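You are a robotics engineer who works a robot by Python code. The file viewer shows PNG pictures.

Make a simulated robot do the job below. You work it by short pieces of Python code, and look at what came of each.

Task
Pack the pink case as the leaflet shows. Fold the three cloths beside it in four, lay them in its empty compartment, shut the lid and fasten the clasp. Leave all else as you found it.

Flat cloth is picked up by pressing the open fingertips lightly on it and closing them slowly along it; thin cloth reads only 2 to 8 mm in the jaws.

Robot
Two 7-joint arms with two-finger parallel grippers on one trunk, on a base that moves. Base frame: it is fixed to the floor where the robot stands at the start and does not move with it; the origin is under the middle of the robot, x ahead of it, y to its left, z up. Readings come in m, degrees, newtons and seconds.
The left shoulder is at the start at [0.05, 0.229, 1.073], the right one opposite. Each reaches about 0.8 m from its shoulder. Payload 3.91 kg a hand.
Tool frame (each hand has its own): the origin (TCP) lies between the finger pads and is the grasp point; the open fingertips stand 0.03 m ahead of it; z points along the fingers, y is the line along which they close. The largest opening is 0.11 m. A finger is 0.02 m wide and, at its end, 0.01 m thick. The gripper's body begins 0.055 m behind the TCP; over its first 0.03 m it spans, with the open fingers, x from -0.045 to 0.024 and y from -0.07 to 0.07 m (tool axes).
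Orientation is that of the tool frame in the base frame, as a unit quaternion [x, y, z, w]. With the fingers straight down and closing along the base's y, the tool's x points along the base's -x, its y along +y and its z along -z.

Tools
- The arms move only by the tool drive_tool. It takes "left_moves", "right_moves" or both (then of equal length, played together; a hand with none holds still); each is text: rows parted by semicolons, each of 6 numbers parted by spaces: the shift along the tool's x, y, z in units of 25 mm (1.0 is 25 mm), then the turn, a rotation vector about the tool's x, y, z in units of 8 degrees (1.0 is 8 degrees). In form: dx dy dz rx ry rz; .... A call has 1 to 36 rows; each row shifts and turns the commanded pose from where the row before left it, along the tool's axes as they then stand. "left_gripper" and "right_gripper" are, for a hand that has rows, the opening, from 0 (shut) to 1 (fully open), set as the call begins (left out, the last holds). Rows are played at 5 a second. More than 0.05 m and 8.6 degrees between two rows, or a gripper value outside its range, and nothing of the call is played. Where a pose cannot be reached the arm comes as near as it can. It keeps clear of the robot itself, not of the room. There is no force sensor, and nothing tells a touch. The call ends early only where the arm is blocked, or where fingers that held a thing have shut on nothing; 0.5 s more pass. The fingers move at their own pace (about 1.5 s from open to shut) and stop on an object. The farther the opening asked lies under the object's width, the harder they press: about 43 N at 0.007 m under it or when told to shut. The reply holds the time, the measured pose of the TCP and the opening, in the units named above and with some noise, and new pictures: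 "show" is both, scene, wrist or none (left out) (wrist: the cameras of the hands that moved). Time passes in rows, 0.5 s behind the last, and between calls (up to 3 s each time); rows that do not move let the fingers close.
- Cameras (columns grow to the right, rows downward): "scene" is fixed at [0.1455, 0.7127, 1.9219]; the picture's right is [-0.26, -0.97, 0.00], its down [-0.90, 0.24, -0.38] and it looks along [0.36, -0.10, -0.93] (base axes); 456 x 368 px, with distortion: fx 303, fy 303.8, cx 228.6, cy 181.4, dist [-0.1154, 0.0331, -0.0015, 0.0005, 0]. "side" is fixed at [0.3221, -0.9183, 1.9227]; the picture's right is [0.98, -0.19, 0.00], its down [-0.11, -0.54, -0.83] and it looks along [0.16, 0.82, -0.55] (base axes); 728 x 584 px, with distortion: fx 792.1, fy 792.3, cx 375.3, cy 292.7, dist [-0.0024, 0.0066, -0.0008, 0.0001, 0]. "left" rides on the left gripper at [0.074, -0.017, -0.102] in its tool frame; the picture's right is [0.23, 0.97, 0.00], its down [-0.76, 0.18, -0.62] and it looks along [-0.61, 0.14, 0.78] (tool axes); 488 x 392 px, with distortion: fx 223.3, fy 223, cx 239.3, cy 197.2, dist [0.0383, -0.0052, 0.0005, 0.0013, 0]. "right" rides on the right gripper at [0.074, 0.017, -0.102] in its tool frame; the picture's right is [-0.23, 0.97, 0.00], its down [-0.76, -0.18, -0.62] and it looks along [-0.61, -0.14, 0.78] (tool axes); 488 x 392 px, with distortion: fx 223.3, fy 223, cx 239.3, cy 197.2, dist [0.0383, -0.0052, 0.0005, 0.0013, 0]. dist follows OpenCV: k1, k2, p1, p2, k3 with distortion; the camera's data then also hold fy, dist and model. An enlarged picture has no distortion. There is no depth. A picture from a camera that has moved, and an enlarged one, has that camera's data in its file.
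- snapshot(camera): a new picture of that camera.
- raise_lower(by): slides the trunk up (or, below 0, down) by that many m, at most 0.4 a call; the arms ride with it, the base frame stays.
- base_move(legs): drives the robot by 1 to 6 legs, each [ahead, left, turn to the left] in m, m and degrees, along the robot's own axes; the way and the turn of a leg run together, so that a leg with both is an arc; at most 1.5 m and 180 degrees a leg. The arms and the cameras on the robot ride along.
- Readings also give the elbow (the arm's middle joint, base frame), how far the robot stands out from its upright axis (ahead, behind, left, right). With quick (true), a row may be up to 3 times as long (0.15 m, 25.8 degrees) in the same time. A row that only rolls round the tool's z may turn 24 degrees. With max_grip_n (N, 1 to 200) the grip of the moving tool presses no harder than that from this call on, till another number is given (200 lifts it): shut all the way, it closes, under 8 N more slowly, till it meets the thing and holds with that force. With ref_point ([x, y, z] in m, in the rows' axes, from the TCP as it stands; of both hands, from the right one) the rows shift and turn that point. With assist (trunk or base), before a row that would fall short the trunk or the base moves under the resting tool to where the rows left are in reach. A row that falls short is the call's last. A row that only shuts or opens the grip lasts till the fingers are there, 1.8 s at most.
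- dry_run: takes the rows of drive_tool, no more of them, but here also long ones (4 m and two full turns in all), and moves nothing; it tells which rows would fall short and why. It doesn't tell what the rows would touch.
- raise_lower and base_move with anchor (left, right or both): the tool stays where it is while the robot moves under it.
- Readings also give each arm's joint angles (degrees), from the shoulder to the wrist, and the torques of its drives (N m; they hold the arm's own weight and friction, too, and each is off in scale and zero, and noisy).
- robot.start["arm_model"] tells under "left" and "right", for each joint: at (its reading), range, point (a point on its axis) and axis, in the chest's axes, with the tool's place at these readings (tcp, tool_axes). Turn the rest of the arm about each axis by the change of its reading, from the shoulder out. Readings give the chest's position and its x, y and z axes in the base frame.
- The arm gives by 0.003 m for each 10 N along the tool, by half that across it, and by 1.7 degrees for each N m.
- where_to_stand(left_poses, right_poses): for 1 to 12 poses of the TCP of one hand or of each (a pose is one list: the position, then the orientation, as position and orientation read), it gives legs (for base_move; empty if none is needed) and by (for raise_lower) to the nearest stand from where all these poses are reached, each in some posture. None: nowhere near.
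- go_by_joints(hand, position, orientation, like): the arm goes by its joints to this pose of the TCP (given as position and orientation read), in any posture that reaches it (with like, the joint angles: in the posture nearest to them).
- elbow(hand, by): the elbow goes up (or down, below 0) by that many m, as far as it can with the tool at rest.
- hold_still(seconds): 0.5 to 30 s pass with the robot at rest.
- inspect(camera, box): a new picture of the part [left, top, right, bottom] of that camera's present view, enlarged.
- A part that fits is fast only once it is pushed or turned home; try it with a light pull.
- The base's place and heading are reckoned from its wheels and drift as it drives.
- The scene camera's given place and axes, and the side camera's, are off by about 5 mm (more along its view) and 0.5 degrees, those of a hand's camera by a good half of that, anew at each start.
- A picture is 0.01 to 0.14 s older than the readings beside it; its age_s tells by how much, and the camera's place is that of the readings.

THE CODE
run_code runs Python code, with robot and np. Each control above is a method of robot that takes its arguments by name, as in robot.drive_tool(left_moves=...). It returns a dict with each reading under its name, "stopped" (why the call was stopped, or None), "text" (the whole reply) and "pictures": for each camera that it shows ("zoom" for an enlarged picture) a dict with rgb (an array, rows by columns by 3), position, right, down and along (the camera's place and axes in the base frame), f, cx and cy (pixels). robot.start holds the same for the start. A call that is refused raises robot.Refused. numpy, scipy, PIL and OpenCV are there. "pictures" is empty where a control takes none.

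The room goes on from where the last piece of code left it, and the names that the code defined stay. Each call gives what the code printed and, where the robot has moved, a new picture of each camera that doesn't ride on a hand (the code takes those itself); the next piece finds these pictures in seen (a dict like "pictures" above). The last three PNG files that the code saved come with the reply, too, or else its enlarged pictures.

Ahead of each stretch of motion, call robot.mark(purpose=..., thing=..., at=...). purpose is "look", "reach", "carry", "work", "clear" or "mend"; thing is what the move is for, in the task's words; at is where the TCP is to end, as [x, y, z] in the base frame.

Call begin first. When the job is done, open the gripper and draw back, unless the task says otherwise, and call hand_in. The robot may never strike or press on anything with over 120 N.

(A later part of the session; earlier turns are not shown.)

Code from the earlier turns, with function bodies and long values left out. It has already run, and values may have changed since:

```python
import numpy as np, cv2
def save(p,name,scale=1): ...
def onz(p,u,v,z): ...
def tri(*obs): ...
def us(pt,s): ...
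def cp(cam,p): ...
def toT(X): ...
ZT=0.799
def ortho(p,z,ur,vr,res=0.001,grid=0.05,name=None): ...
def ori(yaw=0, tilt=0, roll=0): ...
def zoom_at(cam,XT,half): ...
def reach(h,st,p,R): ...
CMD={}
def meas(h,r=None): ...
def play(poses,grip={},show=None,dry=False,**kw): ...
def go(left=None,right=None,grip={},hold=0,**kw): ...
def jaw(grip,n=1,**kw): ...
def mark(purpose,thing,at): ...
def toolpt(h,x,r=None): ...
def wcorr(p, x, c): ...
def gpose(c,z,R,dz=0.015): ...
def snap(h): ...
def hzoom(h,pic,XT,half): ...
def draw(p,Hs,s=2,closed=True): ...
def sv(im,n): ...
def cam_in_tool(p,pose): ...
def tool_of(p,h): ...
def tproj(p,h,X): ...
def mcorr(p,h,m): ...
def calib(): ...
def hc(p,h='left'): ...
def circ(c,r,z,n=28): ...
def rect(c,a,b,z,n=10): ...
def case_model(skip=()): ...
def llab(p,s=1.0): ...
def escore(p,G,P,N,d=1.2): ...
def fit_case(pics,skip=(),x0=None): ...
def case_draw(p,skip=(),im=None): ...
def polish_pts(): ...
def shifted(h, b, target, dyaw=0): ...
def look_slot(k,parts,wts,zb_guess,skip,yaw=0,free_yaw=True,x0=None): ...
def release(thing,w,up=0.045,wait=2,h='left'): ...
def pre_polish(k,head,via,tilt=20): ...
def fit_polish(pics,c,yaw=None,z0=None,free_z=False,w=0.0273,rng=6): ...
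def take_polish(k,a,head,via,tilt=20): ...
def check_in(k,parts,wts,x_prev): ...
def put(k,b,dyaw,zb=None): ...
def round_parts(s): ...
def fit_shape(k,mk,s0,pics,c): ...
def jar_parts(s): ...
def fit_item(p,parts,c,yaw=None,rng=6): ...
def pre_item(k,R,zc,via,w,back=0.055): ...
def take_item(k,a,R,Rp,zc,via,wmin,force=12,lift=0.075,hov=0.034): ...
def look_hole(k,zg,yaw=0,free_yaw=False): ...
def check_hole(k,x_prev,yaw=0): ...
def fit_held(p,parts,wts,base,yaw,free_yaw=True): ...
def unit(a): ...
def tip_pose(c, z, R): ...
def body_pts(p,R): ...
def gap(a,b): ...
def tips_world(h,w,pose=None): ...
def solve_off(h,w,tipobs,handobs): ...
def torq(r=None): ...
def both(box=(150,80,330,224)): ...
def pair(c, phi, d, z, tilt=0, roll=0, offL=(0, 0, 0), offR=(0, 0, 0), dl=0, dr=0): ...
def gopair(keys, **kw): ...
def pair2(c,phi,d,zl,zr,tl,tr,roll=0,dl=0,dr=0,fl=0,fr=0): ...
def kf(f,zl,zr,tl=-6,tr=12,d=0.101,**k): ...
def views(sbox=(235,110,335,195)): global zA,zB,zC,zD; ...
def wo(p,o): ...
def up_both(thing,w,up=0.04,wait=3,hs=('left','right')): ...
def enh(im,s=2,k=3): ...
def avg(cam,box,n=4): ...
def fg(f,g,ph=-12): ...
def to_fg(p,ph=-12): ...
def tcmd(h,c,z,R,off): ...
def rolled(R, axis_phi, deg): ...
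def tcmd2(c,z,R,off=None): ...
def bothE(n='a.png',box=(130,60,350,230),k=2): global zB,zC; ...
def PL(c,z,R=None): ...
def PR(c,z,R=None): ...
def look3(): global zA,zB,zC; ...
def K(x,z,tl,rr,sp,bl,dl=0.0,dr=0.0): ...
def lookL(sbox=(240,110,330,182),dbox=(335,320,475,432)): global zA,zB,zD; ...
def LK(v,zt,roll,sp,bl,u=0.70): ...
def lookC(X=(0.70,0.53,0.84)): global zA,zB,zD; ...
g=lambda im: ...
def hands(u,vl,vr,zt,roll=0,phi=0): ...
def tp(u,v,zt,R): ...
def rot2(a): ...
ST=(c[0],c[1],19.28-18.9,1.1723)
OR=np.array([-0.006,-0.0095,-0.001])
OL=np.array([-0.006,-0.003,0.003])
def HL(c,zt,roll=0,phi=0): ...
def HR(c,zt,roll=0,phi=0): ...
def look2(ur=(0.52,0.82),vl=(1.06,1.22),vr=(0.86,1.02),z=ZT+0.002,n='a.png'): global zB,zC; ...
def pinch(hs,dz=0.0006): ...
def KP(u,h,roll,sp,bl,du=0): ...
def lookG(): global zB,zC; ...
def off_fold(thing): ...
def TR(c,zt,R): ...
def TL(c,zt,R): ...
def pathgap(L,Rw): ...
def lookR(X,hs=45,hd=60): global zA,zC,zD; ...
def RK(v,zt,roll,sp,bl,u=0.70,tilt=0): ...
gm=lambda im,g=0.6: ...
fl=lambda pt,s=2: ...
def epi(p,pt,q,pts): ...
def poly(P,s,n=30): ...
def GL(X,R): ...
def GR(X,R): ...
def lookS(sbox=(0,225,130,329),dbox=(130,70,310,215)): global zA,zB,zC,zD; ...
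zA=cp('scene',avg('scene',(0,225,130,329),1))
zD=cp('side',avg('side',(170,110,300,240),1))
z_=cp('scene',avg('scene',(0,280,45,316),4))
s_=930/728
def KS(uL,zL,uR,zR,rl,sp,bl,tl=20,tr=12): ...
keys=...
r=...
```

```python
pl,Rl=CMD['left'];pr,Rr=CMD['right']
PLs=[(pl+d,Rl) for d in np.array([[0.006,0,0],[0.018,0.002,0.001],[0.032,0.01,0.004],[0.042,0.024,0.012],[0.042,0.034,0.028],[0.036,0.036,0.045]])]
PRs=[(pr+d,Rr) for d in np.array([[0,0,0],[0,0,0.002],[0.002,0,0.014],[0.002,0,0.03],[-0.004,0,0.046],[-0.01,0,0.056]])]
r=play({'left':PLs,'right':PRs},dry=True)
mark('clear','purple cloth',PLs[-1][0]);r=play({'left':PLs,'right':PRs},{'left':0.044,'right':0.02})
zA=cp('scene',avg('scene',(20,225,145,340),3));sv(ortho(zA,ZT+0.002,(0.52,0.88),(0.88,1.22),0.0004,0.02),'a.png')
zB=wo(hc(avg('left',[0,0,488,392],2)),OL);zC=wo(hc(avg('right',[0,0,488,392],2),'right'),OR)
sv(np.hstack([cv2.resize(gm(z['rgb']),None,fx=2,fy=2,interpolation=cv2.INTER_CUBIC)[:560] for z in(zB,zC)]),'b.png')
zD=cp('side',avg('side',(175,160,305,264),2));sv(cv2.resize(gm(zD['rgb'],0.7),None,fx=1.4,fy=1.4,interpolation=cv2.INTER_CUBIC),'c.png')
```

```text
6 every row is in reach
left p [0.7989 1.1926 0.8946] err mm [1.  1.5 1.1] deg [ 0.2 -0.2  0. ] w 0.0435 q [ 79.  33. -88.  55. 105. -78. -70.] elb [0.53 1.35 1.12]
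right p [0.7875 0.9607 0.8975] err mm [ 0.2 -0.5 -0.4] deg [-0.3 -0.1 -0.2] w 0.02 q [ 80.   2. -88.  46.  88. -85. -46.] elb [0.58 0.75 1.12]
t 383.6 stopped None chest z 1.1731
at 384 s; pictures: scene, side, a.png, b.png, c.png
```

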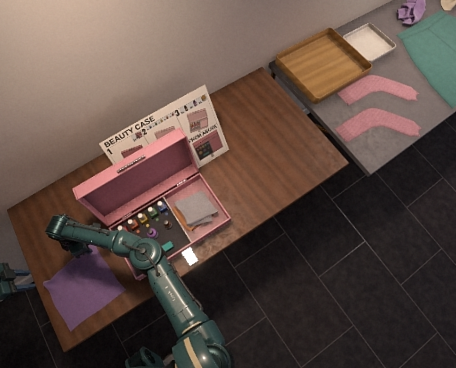

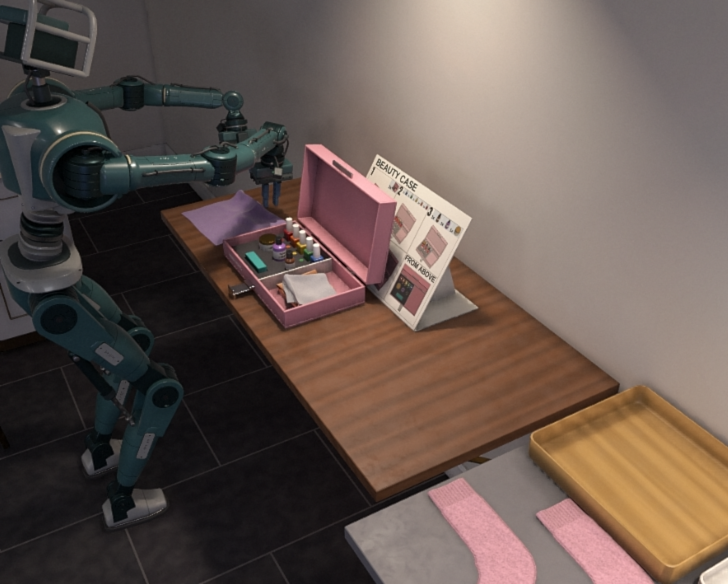

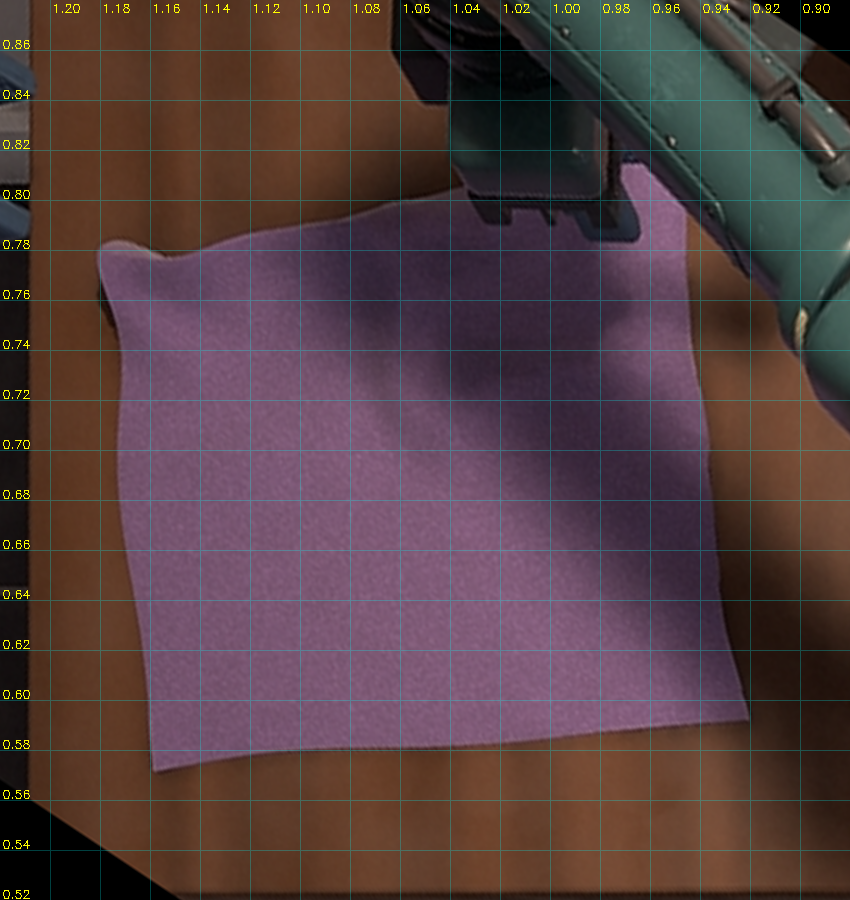

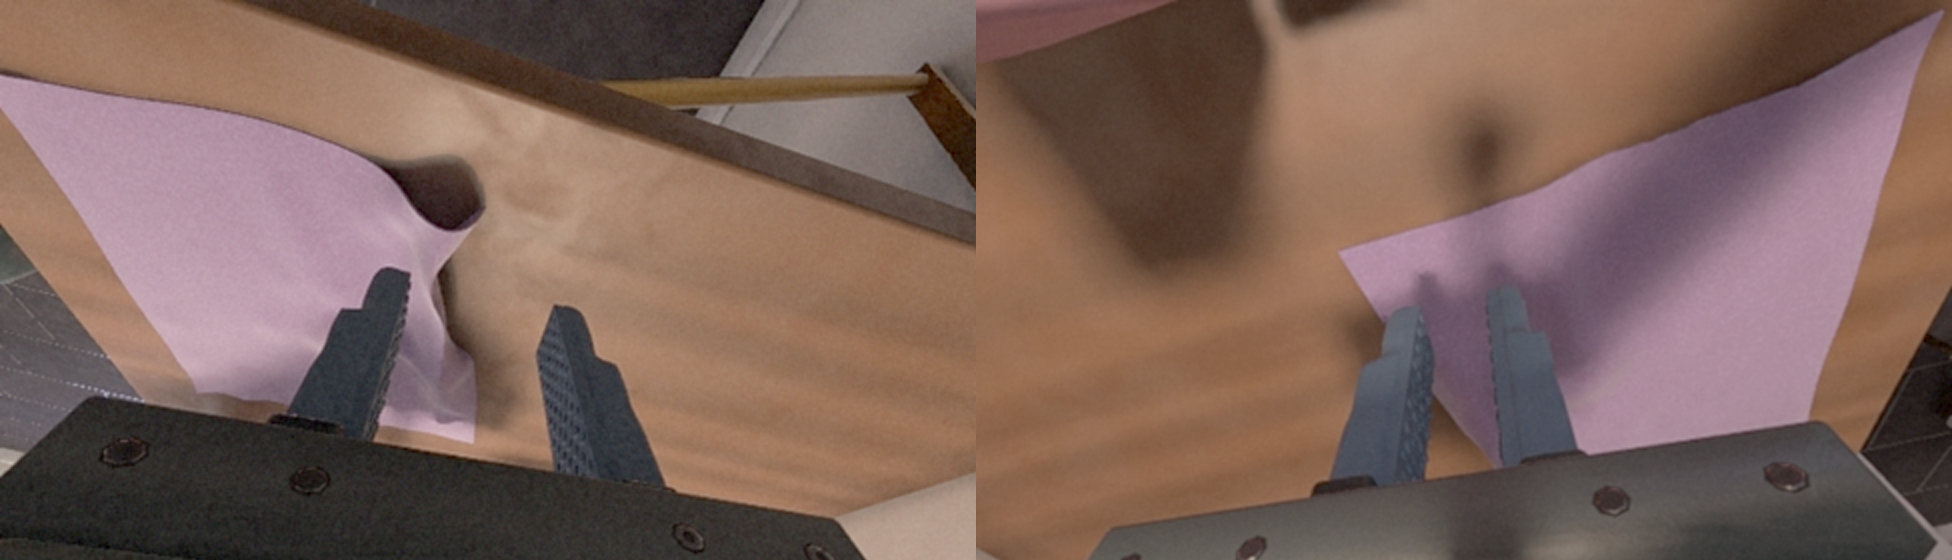

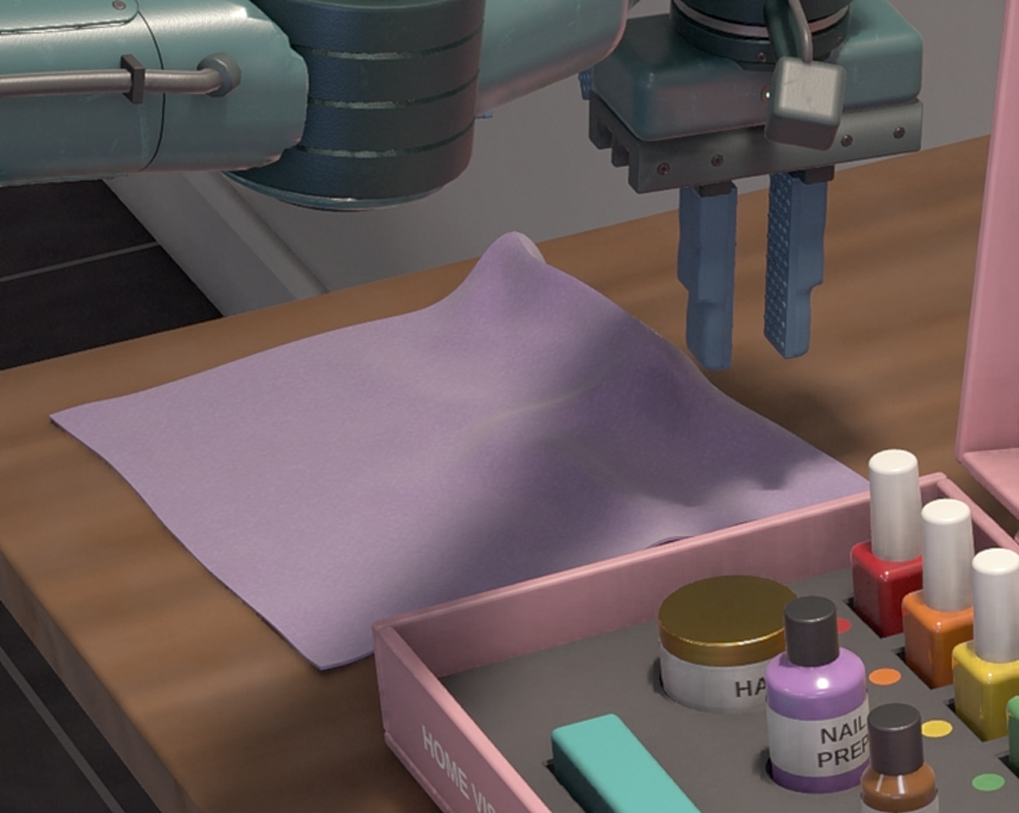

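```python
print(toT(onz(zC,*us((1339-976,251),2),ZT+0.002)),toT(onz(zC,*us((1943-976,10),2),ZT+0.002)))
ph_=4.8;gL=np.array([0.6935,1.154]);gR=np.array([0.7105,0.955])
a=HL(gL,ZT+0.028,0,ph_);b=HR(gR,ZT+0.028,0,ph_)
L=[(a[0]+[0.02,0.008,0.028],ori(-87,6),0.12,0.02),(a[0],a[1],0.08)];Rw=[(b[0]+[0.015,0,0.022],ori(93,0),0.1,0.015),(b[0],b[1],0.07)]
r=go(left=L,right=Rw,dry=True);mark('reach','purple cloth',HL(gL,ZT+0.003)[0])
r=go(left=L,right=Rw,grip={'right':0.044},max_grip_n=200)
look2(ur=(0.55,0.85),vl=(1.06,1.22),vr=(0.88,1.04))
```

```text
[0.8228 0.9483 0.801 ] [0.5868 0.922  0.801 ]
7 every row is in reach
left p [0.7005 1.1581 0.8526] err mm [ 1.3  1.1 -0. ] deg [ 0.1 -0.3 -0. ] w 0.0435 q [  83.   38. -103.   92.   83.  -72.  -30.] elb [0.52 1.38 1.14]
right p [0.7168 0.9637 0.8568] err mm [ 0.3 -0.8 -0.3] deg [-0.  -0.2 -0.2] w 0.0439 q [ 78.  10. -96.  73.  81. -79. -30.] elb [0.57 0.71 1.11]
t 385.4 stopped None chest z 1.1733
at 385 s; pictures: scene, side, a.png
```

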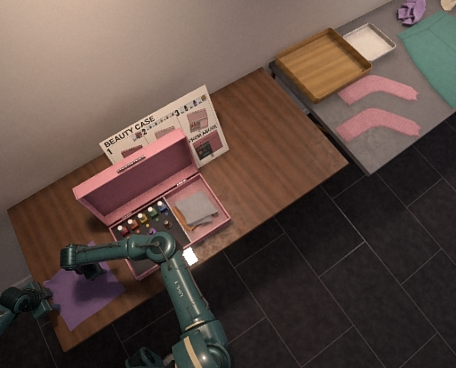

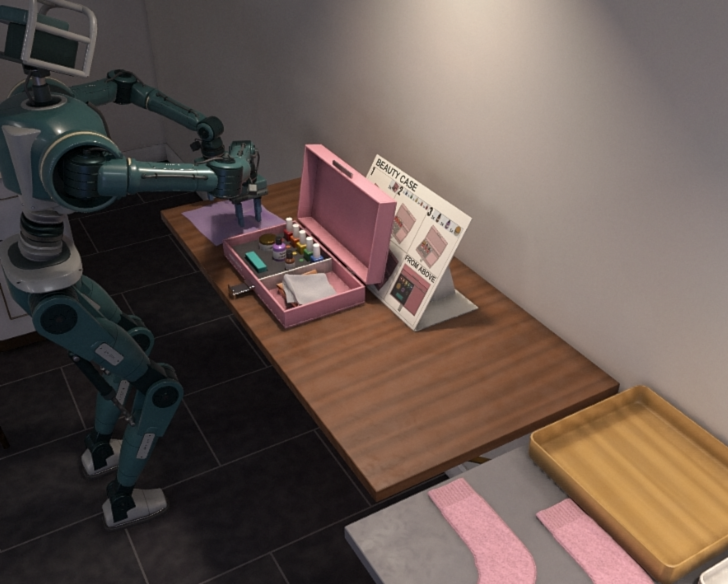

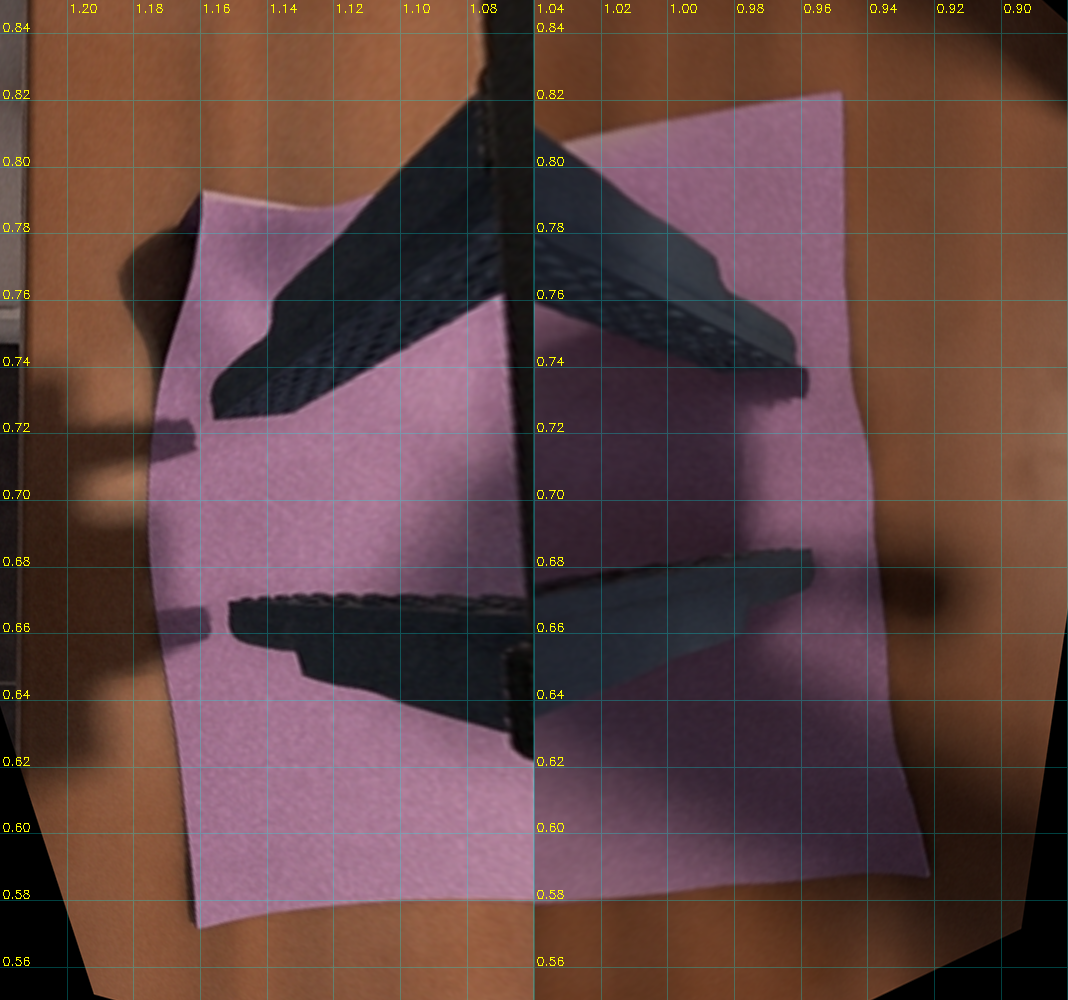

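```python
ph_=4.0;gL=np.array([0.6918,1.1555]);gR=np.array([0.704,0.957])
a=HL(gL,ZT,0,ph_);b=HR(gR,ZT,0,ph_);a[0][2]=0.8246;b[0][2]=0.8313
r=gopair([((a[0]+[0,0,0.008],a[1]),(b[0]+[0,0,0.008],b[1]),0.06,0),(a,b,0.025,0)])
eL=(meas('left')[0]-a[0])[2];eR=(meas('right')[0]-b[0])[2];print(eL,eR)
if eL>0.0014 and eR>0.0008:
    mark('work','purple cloth',CMD['left'][0]);r=pinch(('left','right'),0.0004);look2(ur=(0.55,0.85),vl=(1.06,1.22),vr=(0.88,1.04))
```

```text
left p [0.6982 1.1598 0.8269] err mm [0.7 1.3 2.3] deg [ 0.1 -0.3  0.4] w 0.0437 q [  80.   38. -104.   90.   81.  -70.  -31.] elb [0.52 1.38 1.12]
right p [0.7097 0.9657 0.8325] err mm [-0.3 -0.8  1.2] deg [ 0.1 -0.1  0.1] w 0.0439 q [ 75.  10. -97.  72.  79. -77. -29.] elb [0.57 0.71 1.09]
t 386.6 stopped None chest z 1.1733
0.0022999999999998577 0.0011999999999998678
left p [0.6992 1.1594 0.8269] err mm [1.7 0.9 2.7] deg [-0.1 -0.1 -0.1] w 0.0025 q [  80.   38. -104.   90.   81.  -70.  -32.] elb [0.52 1.38 1.12]
right p [0.7098 0.9665 0.8323] err mm [-0.2 -0.   1.4] deg [-0.3 -0.1  0.1] w 0.0028 q [ 75.   9. -97.  72.  78. -78. -29.] elb [0.57 0.71 1.09]
t 390.2 stopped None chest z 1.1732
left p [0.6992 1.1592 0.8268] err mm [1.7 0.7 2.6] deg [ 0.1  0.1 -0.1] w 0.0025 q [  80.   38. -104.   89.   81.  -70.  -32.] elb [0.52 1.37 1.12]
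right p [0.7097 0.9662 0.8323] err mm [-0.3 -0.3  1.4] deg [-0.1  0.1  0.1] w 0.0025 q [ 75.  10. -96.  72.  79. -77. -29.] elb [0.57 0.71 1.09]
t 390.9 stopped None chest z 1.1732
at 391 s; pictures: scene, side, a.png
```

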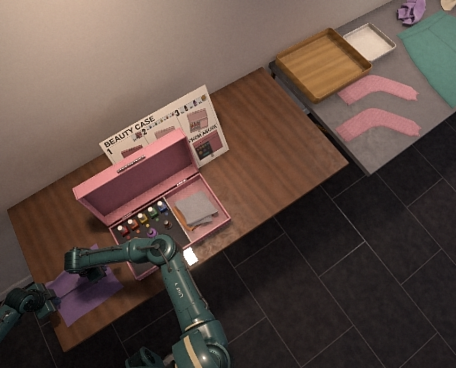

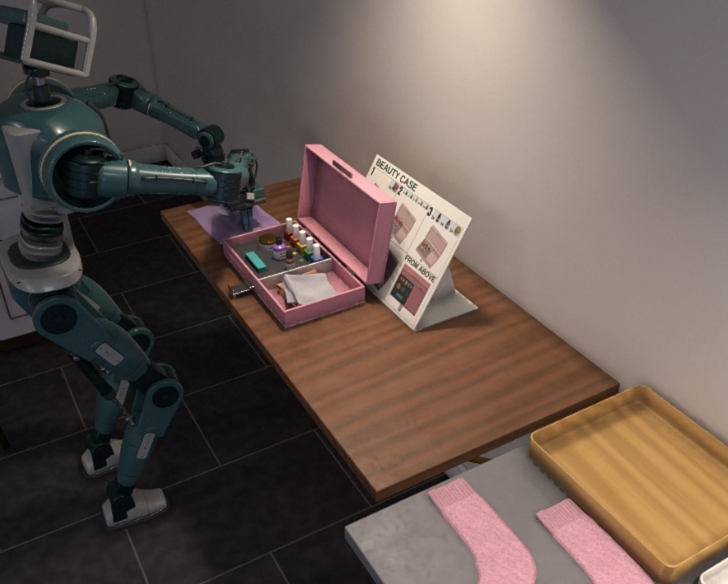

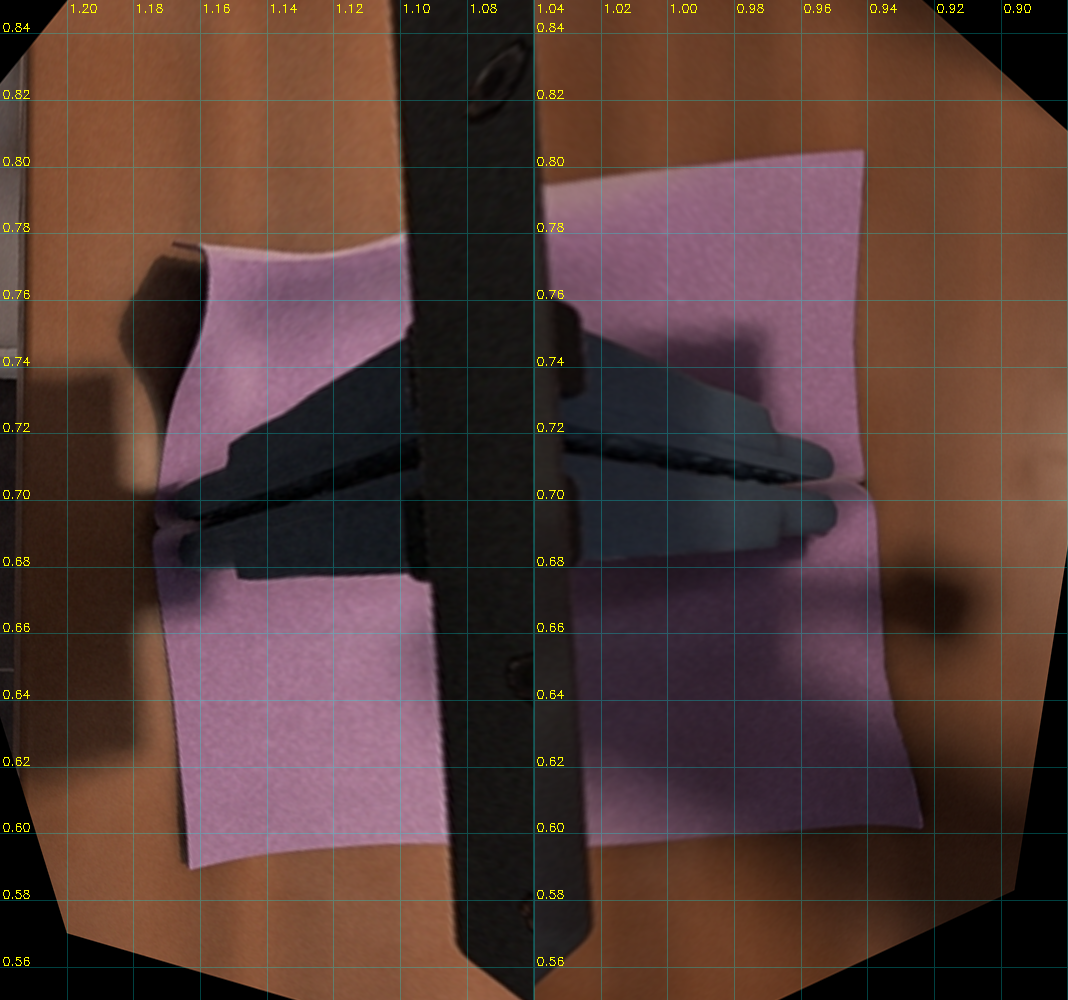

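```python
def KP2(u,h,roll,sp,bl,ph=0,vc=1.046):
    e2=unit(ph+90)*0.0996;c=np.array([u,vc]);return (HL(c+e2,ZT+h,roll,ph),HR(c-e2,ZT+h,roll,ph),sp,bl)
keys=[KP2(0.704,0.06,0,0.09,0.03,3,1.055),KP2(0.725,0.115,6,0.1,0.015,1,1.05),KP2(0.752,0.117,15,0.07,0)]
r=gopair(keys,dry=True)
mark('work','purple cloth',keys[-1][0][0]);r=gopair(keys)
zB=wo(hc(avg('left',[130,40,330,200],1)),OL);zC=wo(hc(avg('right',[160,40,360,200],1),'right'),OR)
sv(np.hstack([cv2.resize(gm(z['rgb']),None,fx=1.7,fy=1.7,interpolation=cv2.INTER_CUBIC) for z in(zB,zC)]),'a.png')
save(zoom_at('side',(0.73,1.04,0.86),50),'b.png',1.3)
```

```text
9 every row is in reach
left p [0.7516 1.1487 0.9412] err mm [1.4 0.1 0.6] deg [ 0.2 -0.1 -0.1] w 0.0023 q [  91.   39. -100.   95.   77.  -73.  -31.] elb [0.52 1.38 1.17]
right p [0.75   0.9555 0.9454] err mm [-0.4 -0.4  0.3] deg [-0.1 -0.1  0. ] w 0.0023 q [ 87.  15. -94.  83.  73. -80. -19.] elb [0.57 0.68 1.15]
t 393.0 stopped None chest z 1.1721
at 394 s; pictures: scene, side, a.png, b.png
```

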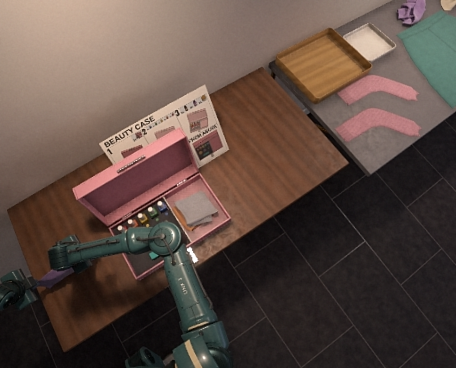

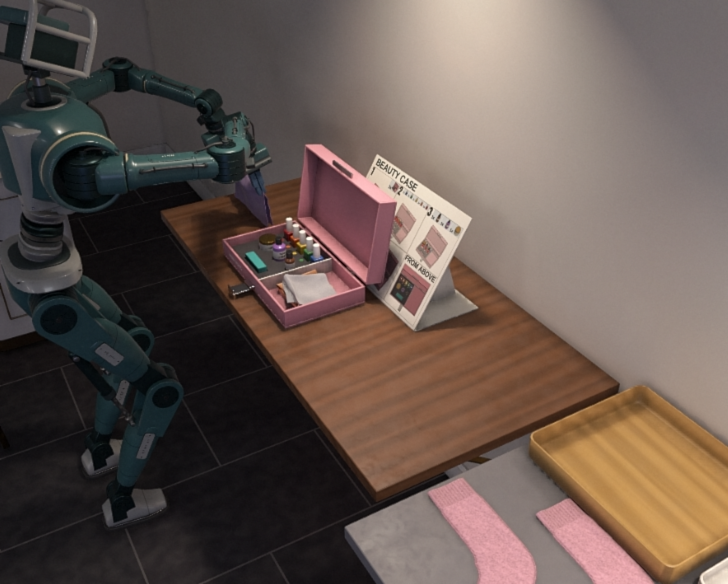

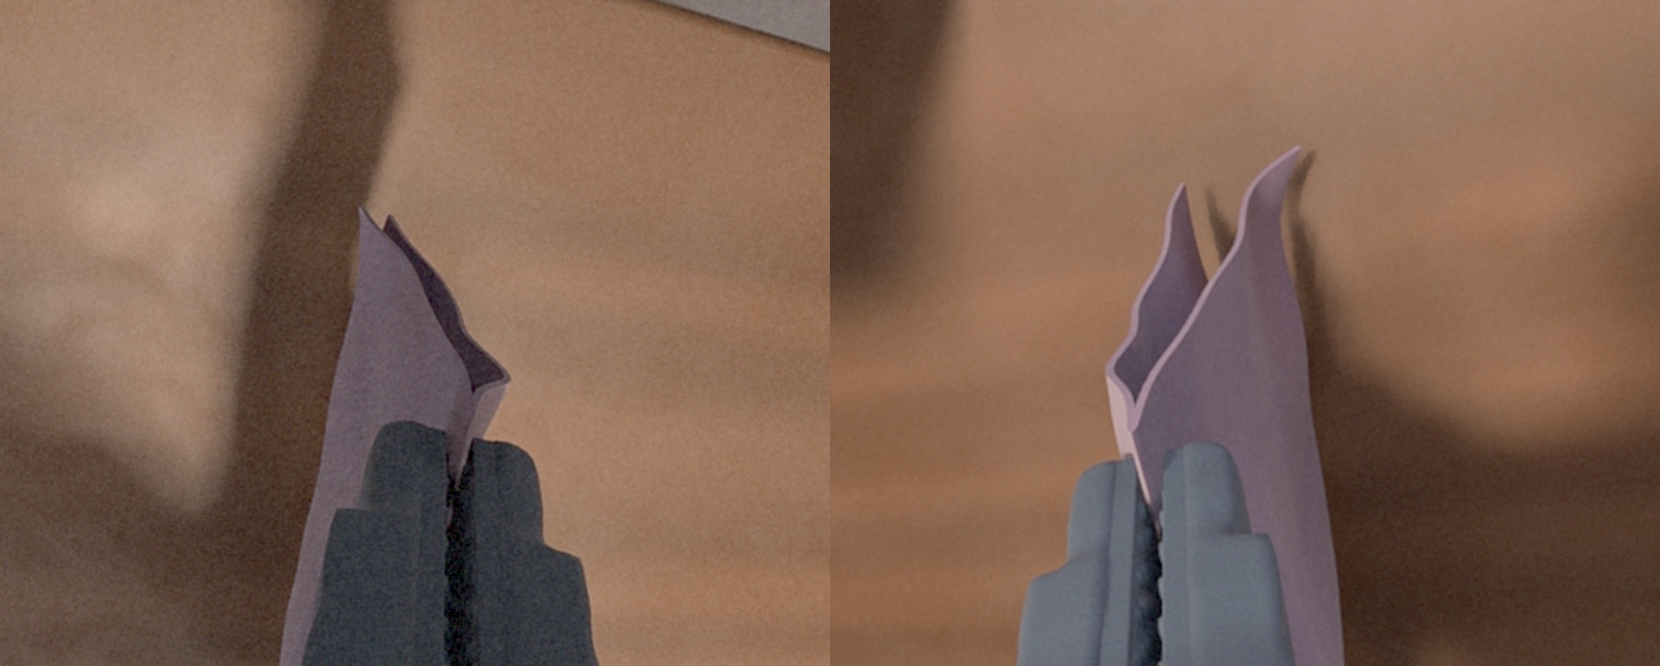

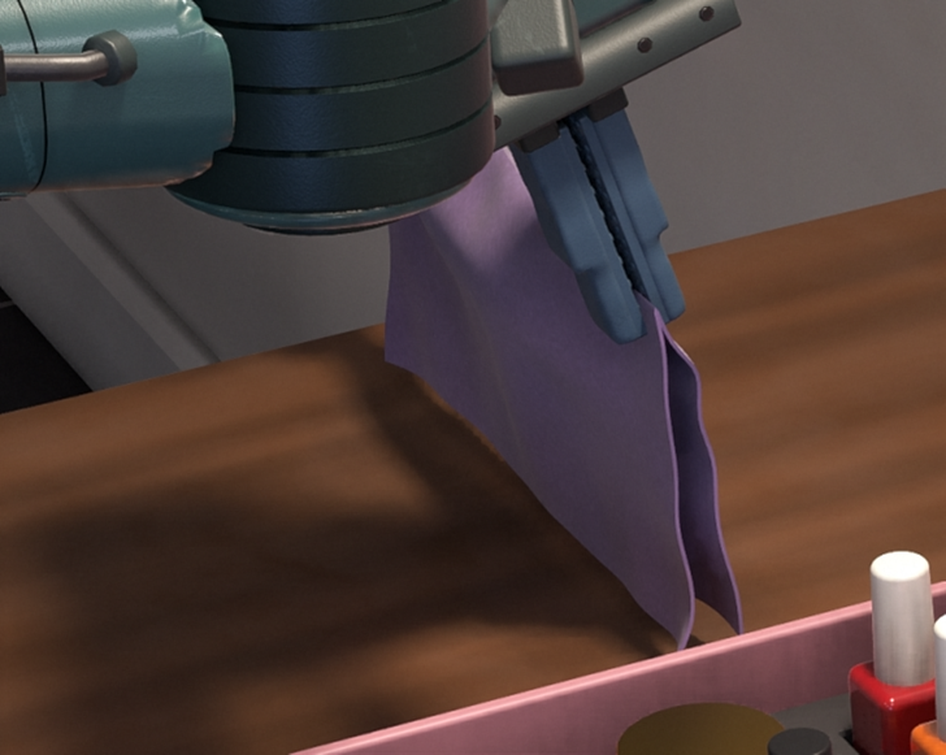

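```python
def KP2(u,h,roll,sp,bl,ph=0,vc=1.046,d=0.1004):
    e2=unit(ph+90)*d;c=np.array([u,vc]);return (HL(c+e2,ZT+h,roll,ph),HR(c-e2,ZT+h,roll,ph),sp,bl)
keys=[KP2(0.715,0.097,23,0.08,0.02),KP2(0.66,0.055,32,0.08,0.02),KP2(0.62,0.02,36,0.06,0.008),KP2(0.606,0.014,36,0.04,0)]
r=gopair(keys,dry=True)
if 'every row' in r['text']:
    mark('work','purple cloth',keys[-1][0][0]);r=gopair(keys);lookG()
```

```text
16 every row is in reach
left p [0.5957 1.1502 0.8333] err mm [1.1 0.8 0.3] deg [ 0.1 -0.1  0.2] w 0.0025 q [  71.   51. -114.  131.   16.  -74.   11.] elb [0.46 1.43 1.1 ]
right p [0.5944 0.9546 0.8379] err mm [-0.5 -0.5  0.4] deg [-0.1  0.3 -0.1] w 0.0023 q [  75.   15. -114.  117.   30.  -87.   26.] elb [0.56 0.68 1.09]
t 398.3 stopped None chest z 1.1728
at 398 s; pictures: scene, side, a.png, b.png, c.png
```

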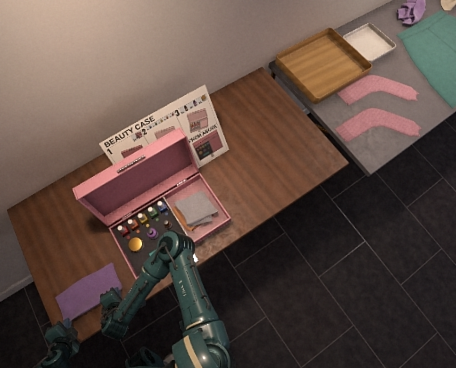

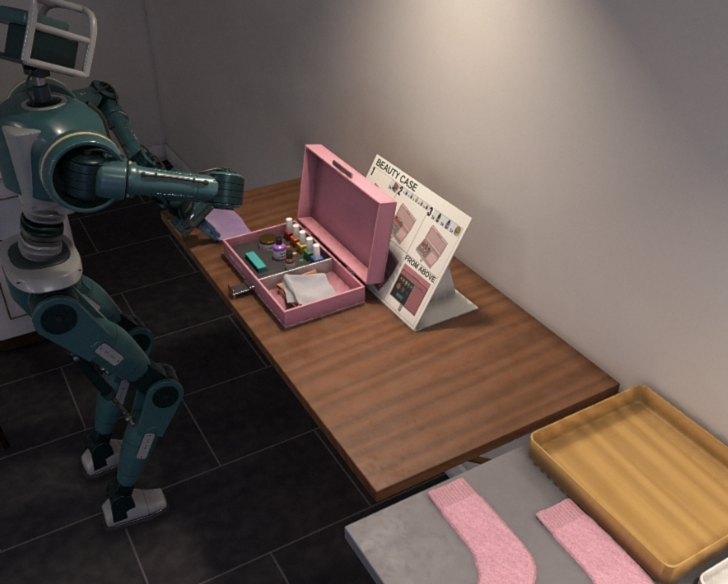

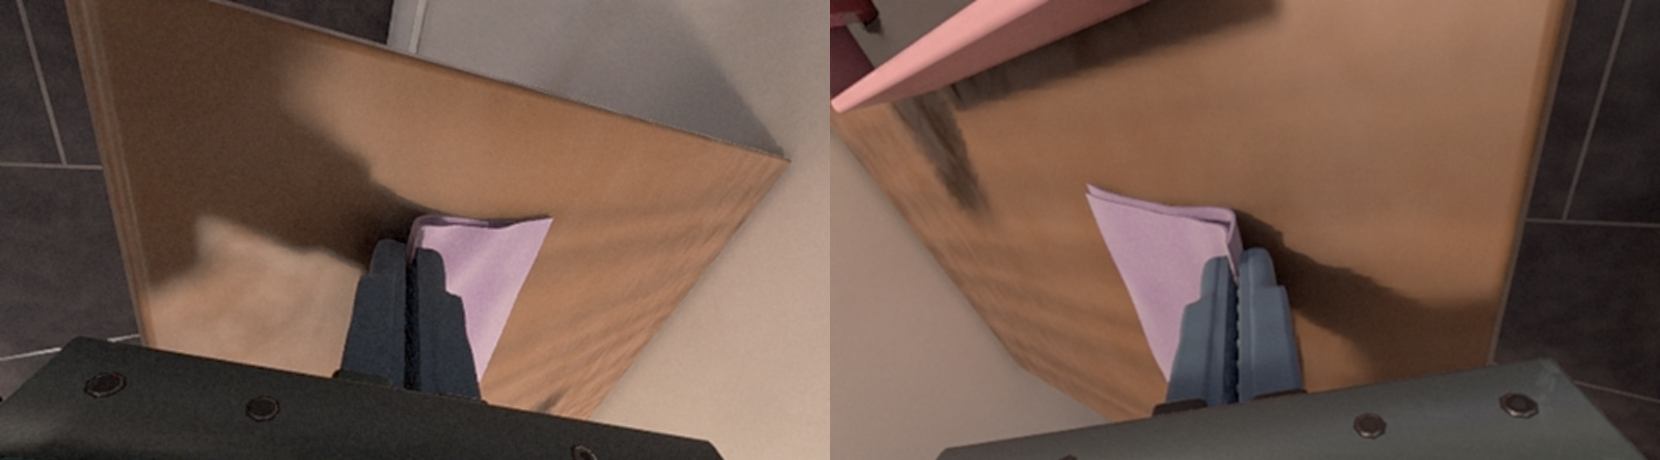

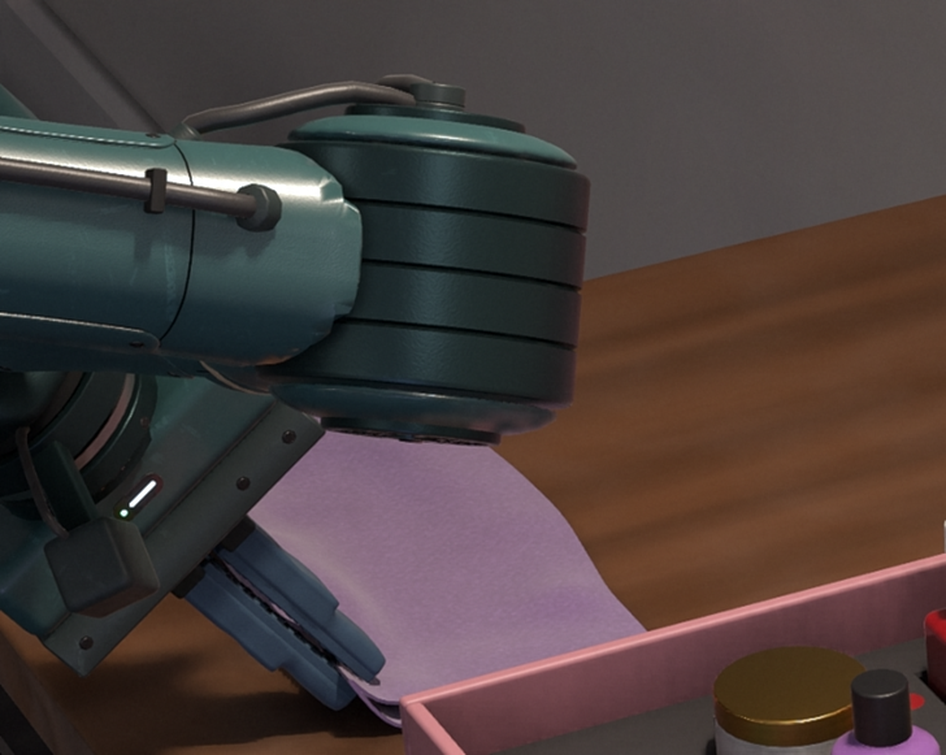

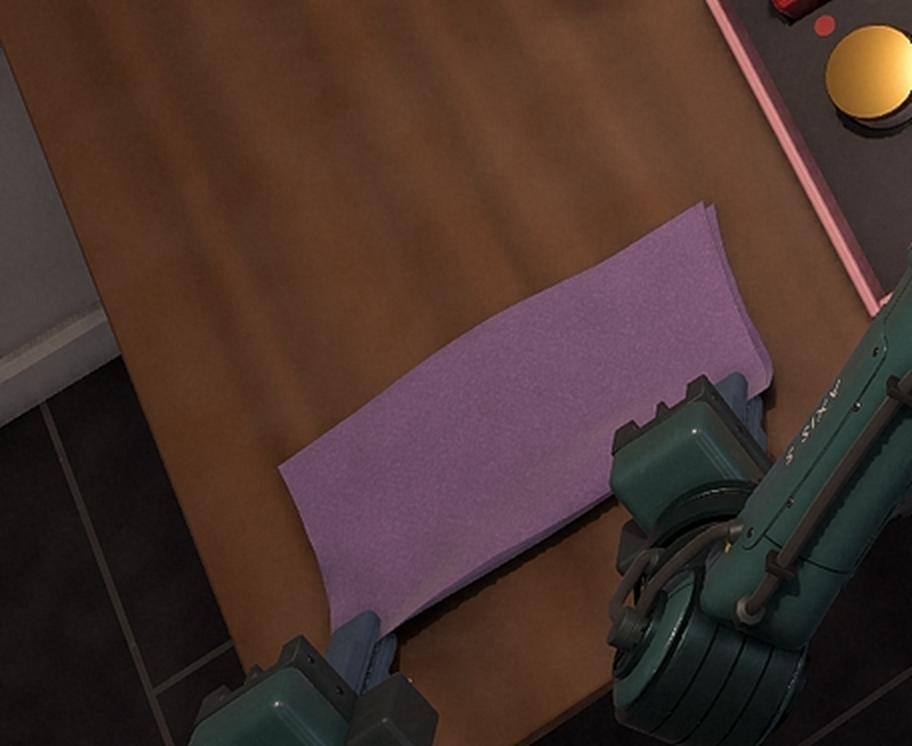

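```python
r=off_fold('purple cloth')
c2=np.array([0.657,1.044]);b=TR(c2,ZT+0.03,ori(0,0))
Rw=[(b[0]+[-0.03,-0.045,0.045],ori(35,8),0.15,0.035),(b[0],b[1],0.08)]
L=[(np.array([0.59,1.22,0.91]),rolled(ori(-70,0),0,24),0.12,0.03),(np.array([0.62,1.275,0.98]),ori(-40,15),0.12)]
print(pathgap(L,Rw));r=go(left=L,right=Rw,dry=True)
mark('reach','purple cloth',TR(c2,ZT+0.005,ori(0,0))[0])
r=go(left=L,right=Rw,grip={'right':0.055},max_grip_n=200)
zC=wo(hc(avg('right',[0,0,488,392],3),'right'),OR);sv(ortho(zC,ZT+0.005,(0.56,0.74),(0.89,1.20),0.0003,0.02),'a.png')
```

```text
5 every row is in reach
left p [0.5678 1.1503 0.862 ] err mm [1.6 0.9 0.1] deg [-0.  -0.1  0.1] w 0.0154 q [  72.   53. -113.  139.   17.  -80.   11.] elb [0.45 1.44 1.1 ]
right p [0.5668 0.9544 0.8665] err mm [ 0.3 -0.7  0.1] deg [-0.4 -0.1 -0.2] w 0.0163 q [  76.   14. -112.  124.   32.  -95.   28.] elb [0.56 0.69 1.09]
t 399.8 stopped None chest z 1.1727
[0.099 0.093 0.09  0.089 0.09  0.093 0.097 0.102 0.108 0.106 0.102 0.103 0.111 0.117]
15 every row is in reach
left p [0.6211 1.2757 0.9812] err mm [1.1 0.7 1.2] deg [ 0.1 -0.2  0.1] w 0.0154 q [ 92.  78. -94. 121.  88. -73.   4.] elb [0.35 1.5  1.17]
right p [0.6631 1.0528 0.8589] err mm [ 0.1 -0.7 -0.2] deg [-0.2  0.2 -0.1] w 0.0554 q [ 65.  -2. -79.  72.  63. -93.  72.] elb [0.55 0.78 1.04]
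t 403.2 stopped None chest z 1.1723
at 403 s; pictures: scene, side, a.png
```

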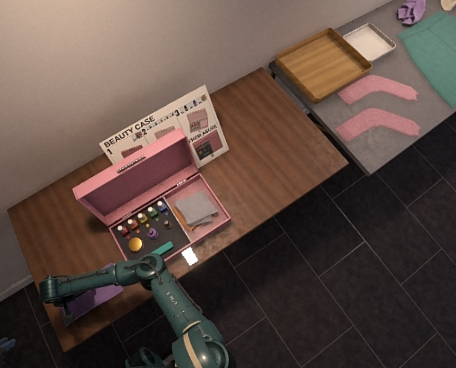

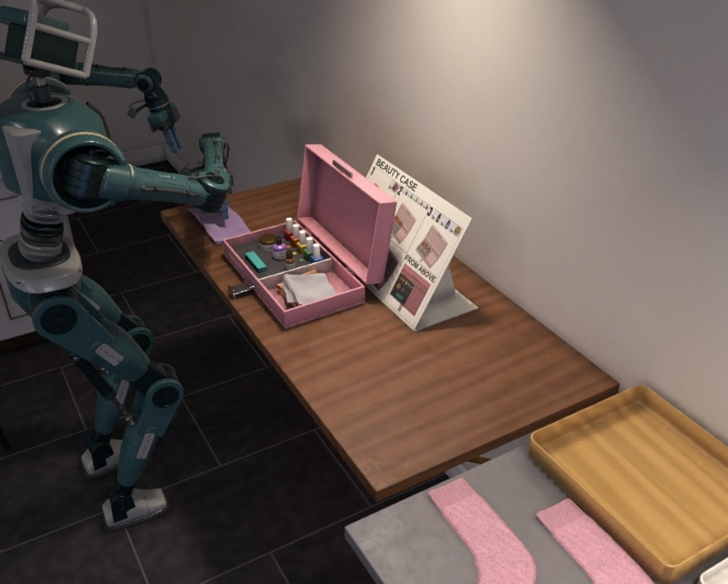

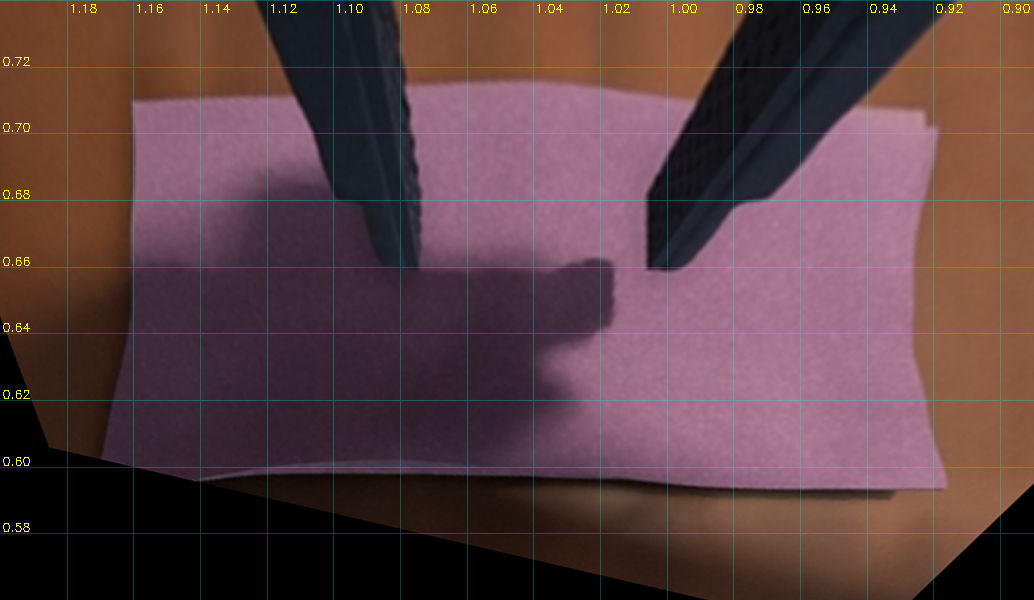

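```python
p,R=CMD['right'];t=np.array([p[0],1.0432-OR[1],0.8326])
r=go(right=[(t+[0,0,0.008],R,0.07),(t,R,0.03)])
ez=(meas('right')[0]-t)[2];print(ez)
mark('work','purple cloth',t)
r=pinch(('right',),dz=float(np.clip(0.0018-ez,0.0002,0.002)))
zC=wo(hc(avg('right',[0,0,488,300],3),'right'),OR);sv(enh(zC['rgb'],1.3,2),'a.png')
sv(ortho(zC,ZT+0.005,(0.56,0.74),(0.89,1.20),0.0003,0.02),'b.png')
zD=cp('side',avg('side',(175,185,275,265),3));sv(cv2.resize(gm(zD['rgb'],0.7),None,fx=1.4,fy=1.4,interpolation=cv2.INTER_CUBIC),'c.png')
```

```text
right p [0.663  1.0517 0.834 ] err mm [ 0.  -1.   1.4] deg [-0.1  0.1  0.1] w 0.0554 q [ 63.  -2. -80.  70.  61. -90.  70.] elb [0.55 0.78 1.03]
t 404.1 stopped None chest z 1.1724
0.0013999999999998458
right p [0.663  1.0527 0.8339] err mm [ 0.  -0.   1.7] deg [ 0.3 -0.1  0.1] w 0.0124 q [ 63.  -2. -80.  70.  61. -90.  70.] elb [0.55 0.78 1.03]
t 407.9 stopped None chest z 1.1723
right p [0.6629 1.0523 0.8339] err mm [-0.1 -0.4  1.7] deg [-0.1  0.  -0.3] w 0.0094 q [ 63.  -2. -80.  70.  61. -90.  71.] elb [0.55 0.78 1.03]
t 408.9 stopped None chest z 1.1723
at 409 s; pictures: scene, side, a.png, b.png, c.png
```

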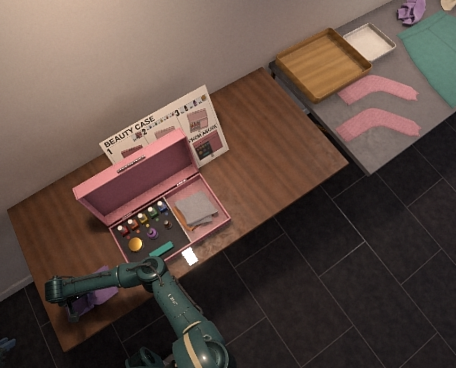

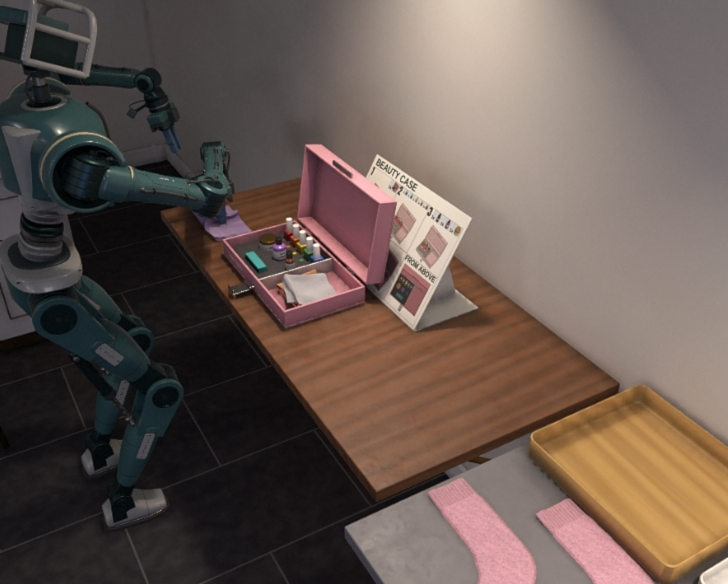

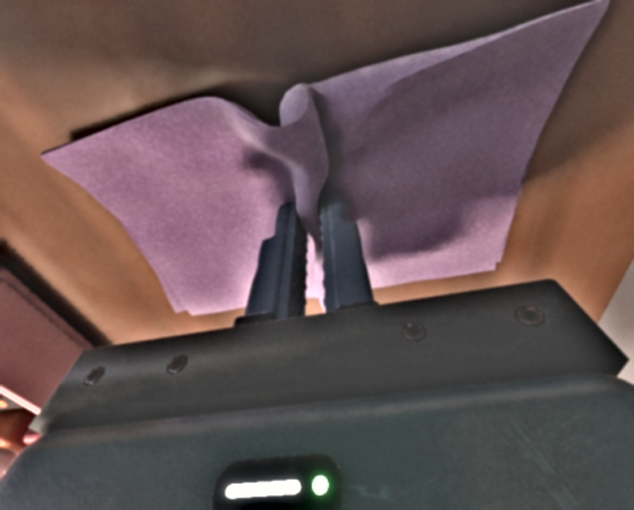

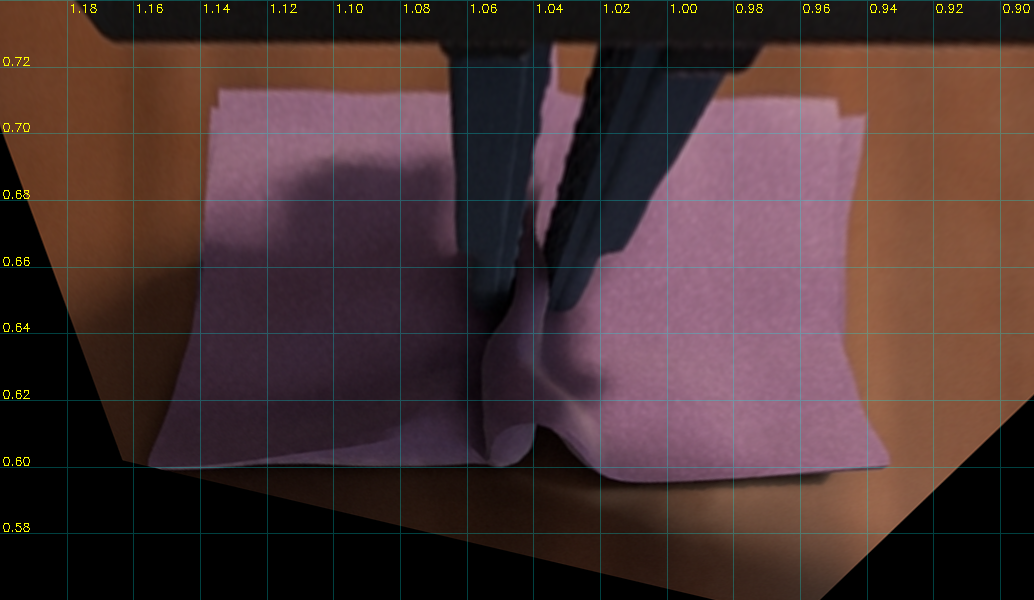

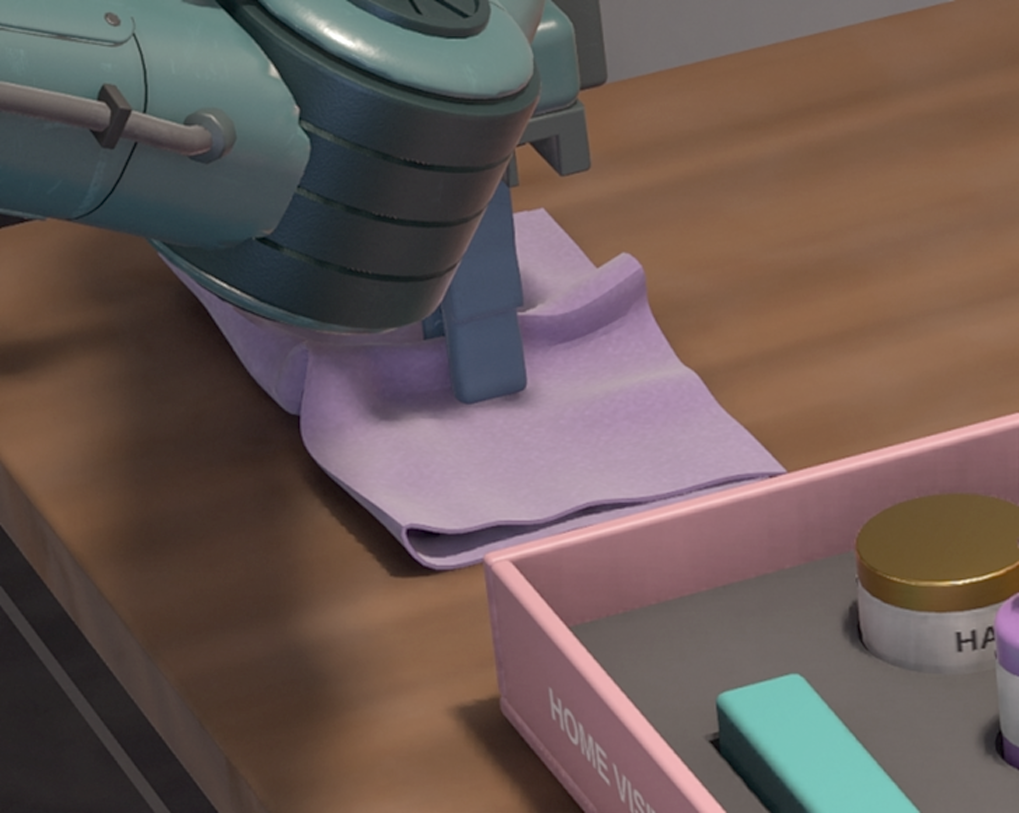

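```python
r=jaw({'right':0},n=3,max_grip_n=200)
z_=hc(avg('right',[200,110,290,200],5),'right');sv(cv2.resize(enh(gm(z_['rgb']),1.0,2),None,fx=2,fy=2,interpolation=cv2.INTER_CUBIC),'a.png')
print(z_['rgb'].shape)
zB=wo(hc(avg('left',[0,100,200,260],4)),OL);sv(cv2.resize(enh(gm(zB['rgb']),1.0,2),None,fx=2,fy=2,interpolation=cv2.INTER_CUBIC),'b.png')
```

```text
right p [0.6628 1.0523 0.834 ] err mm [-0.2 -0.4  1.8] deg [-0.1 -0.1 -0.3] w 0.0071 q [ 63.  -2. -80.  70.  61. -90.  71.] elb [0.55 0.78 1.03]
t 409.6 stopped None chest z 1.1723
(392, 488, 3)
at 410 s; pictures: scene, side, a.png, b.png
```

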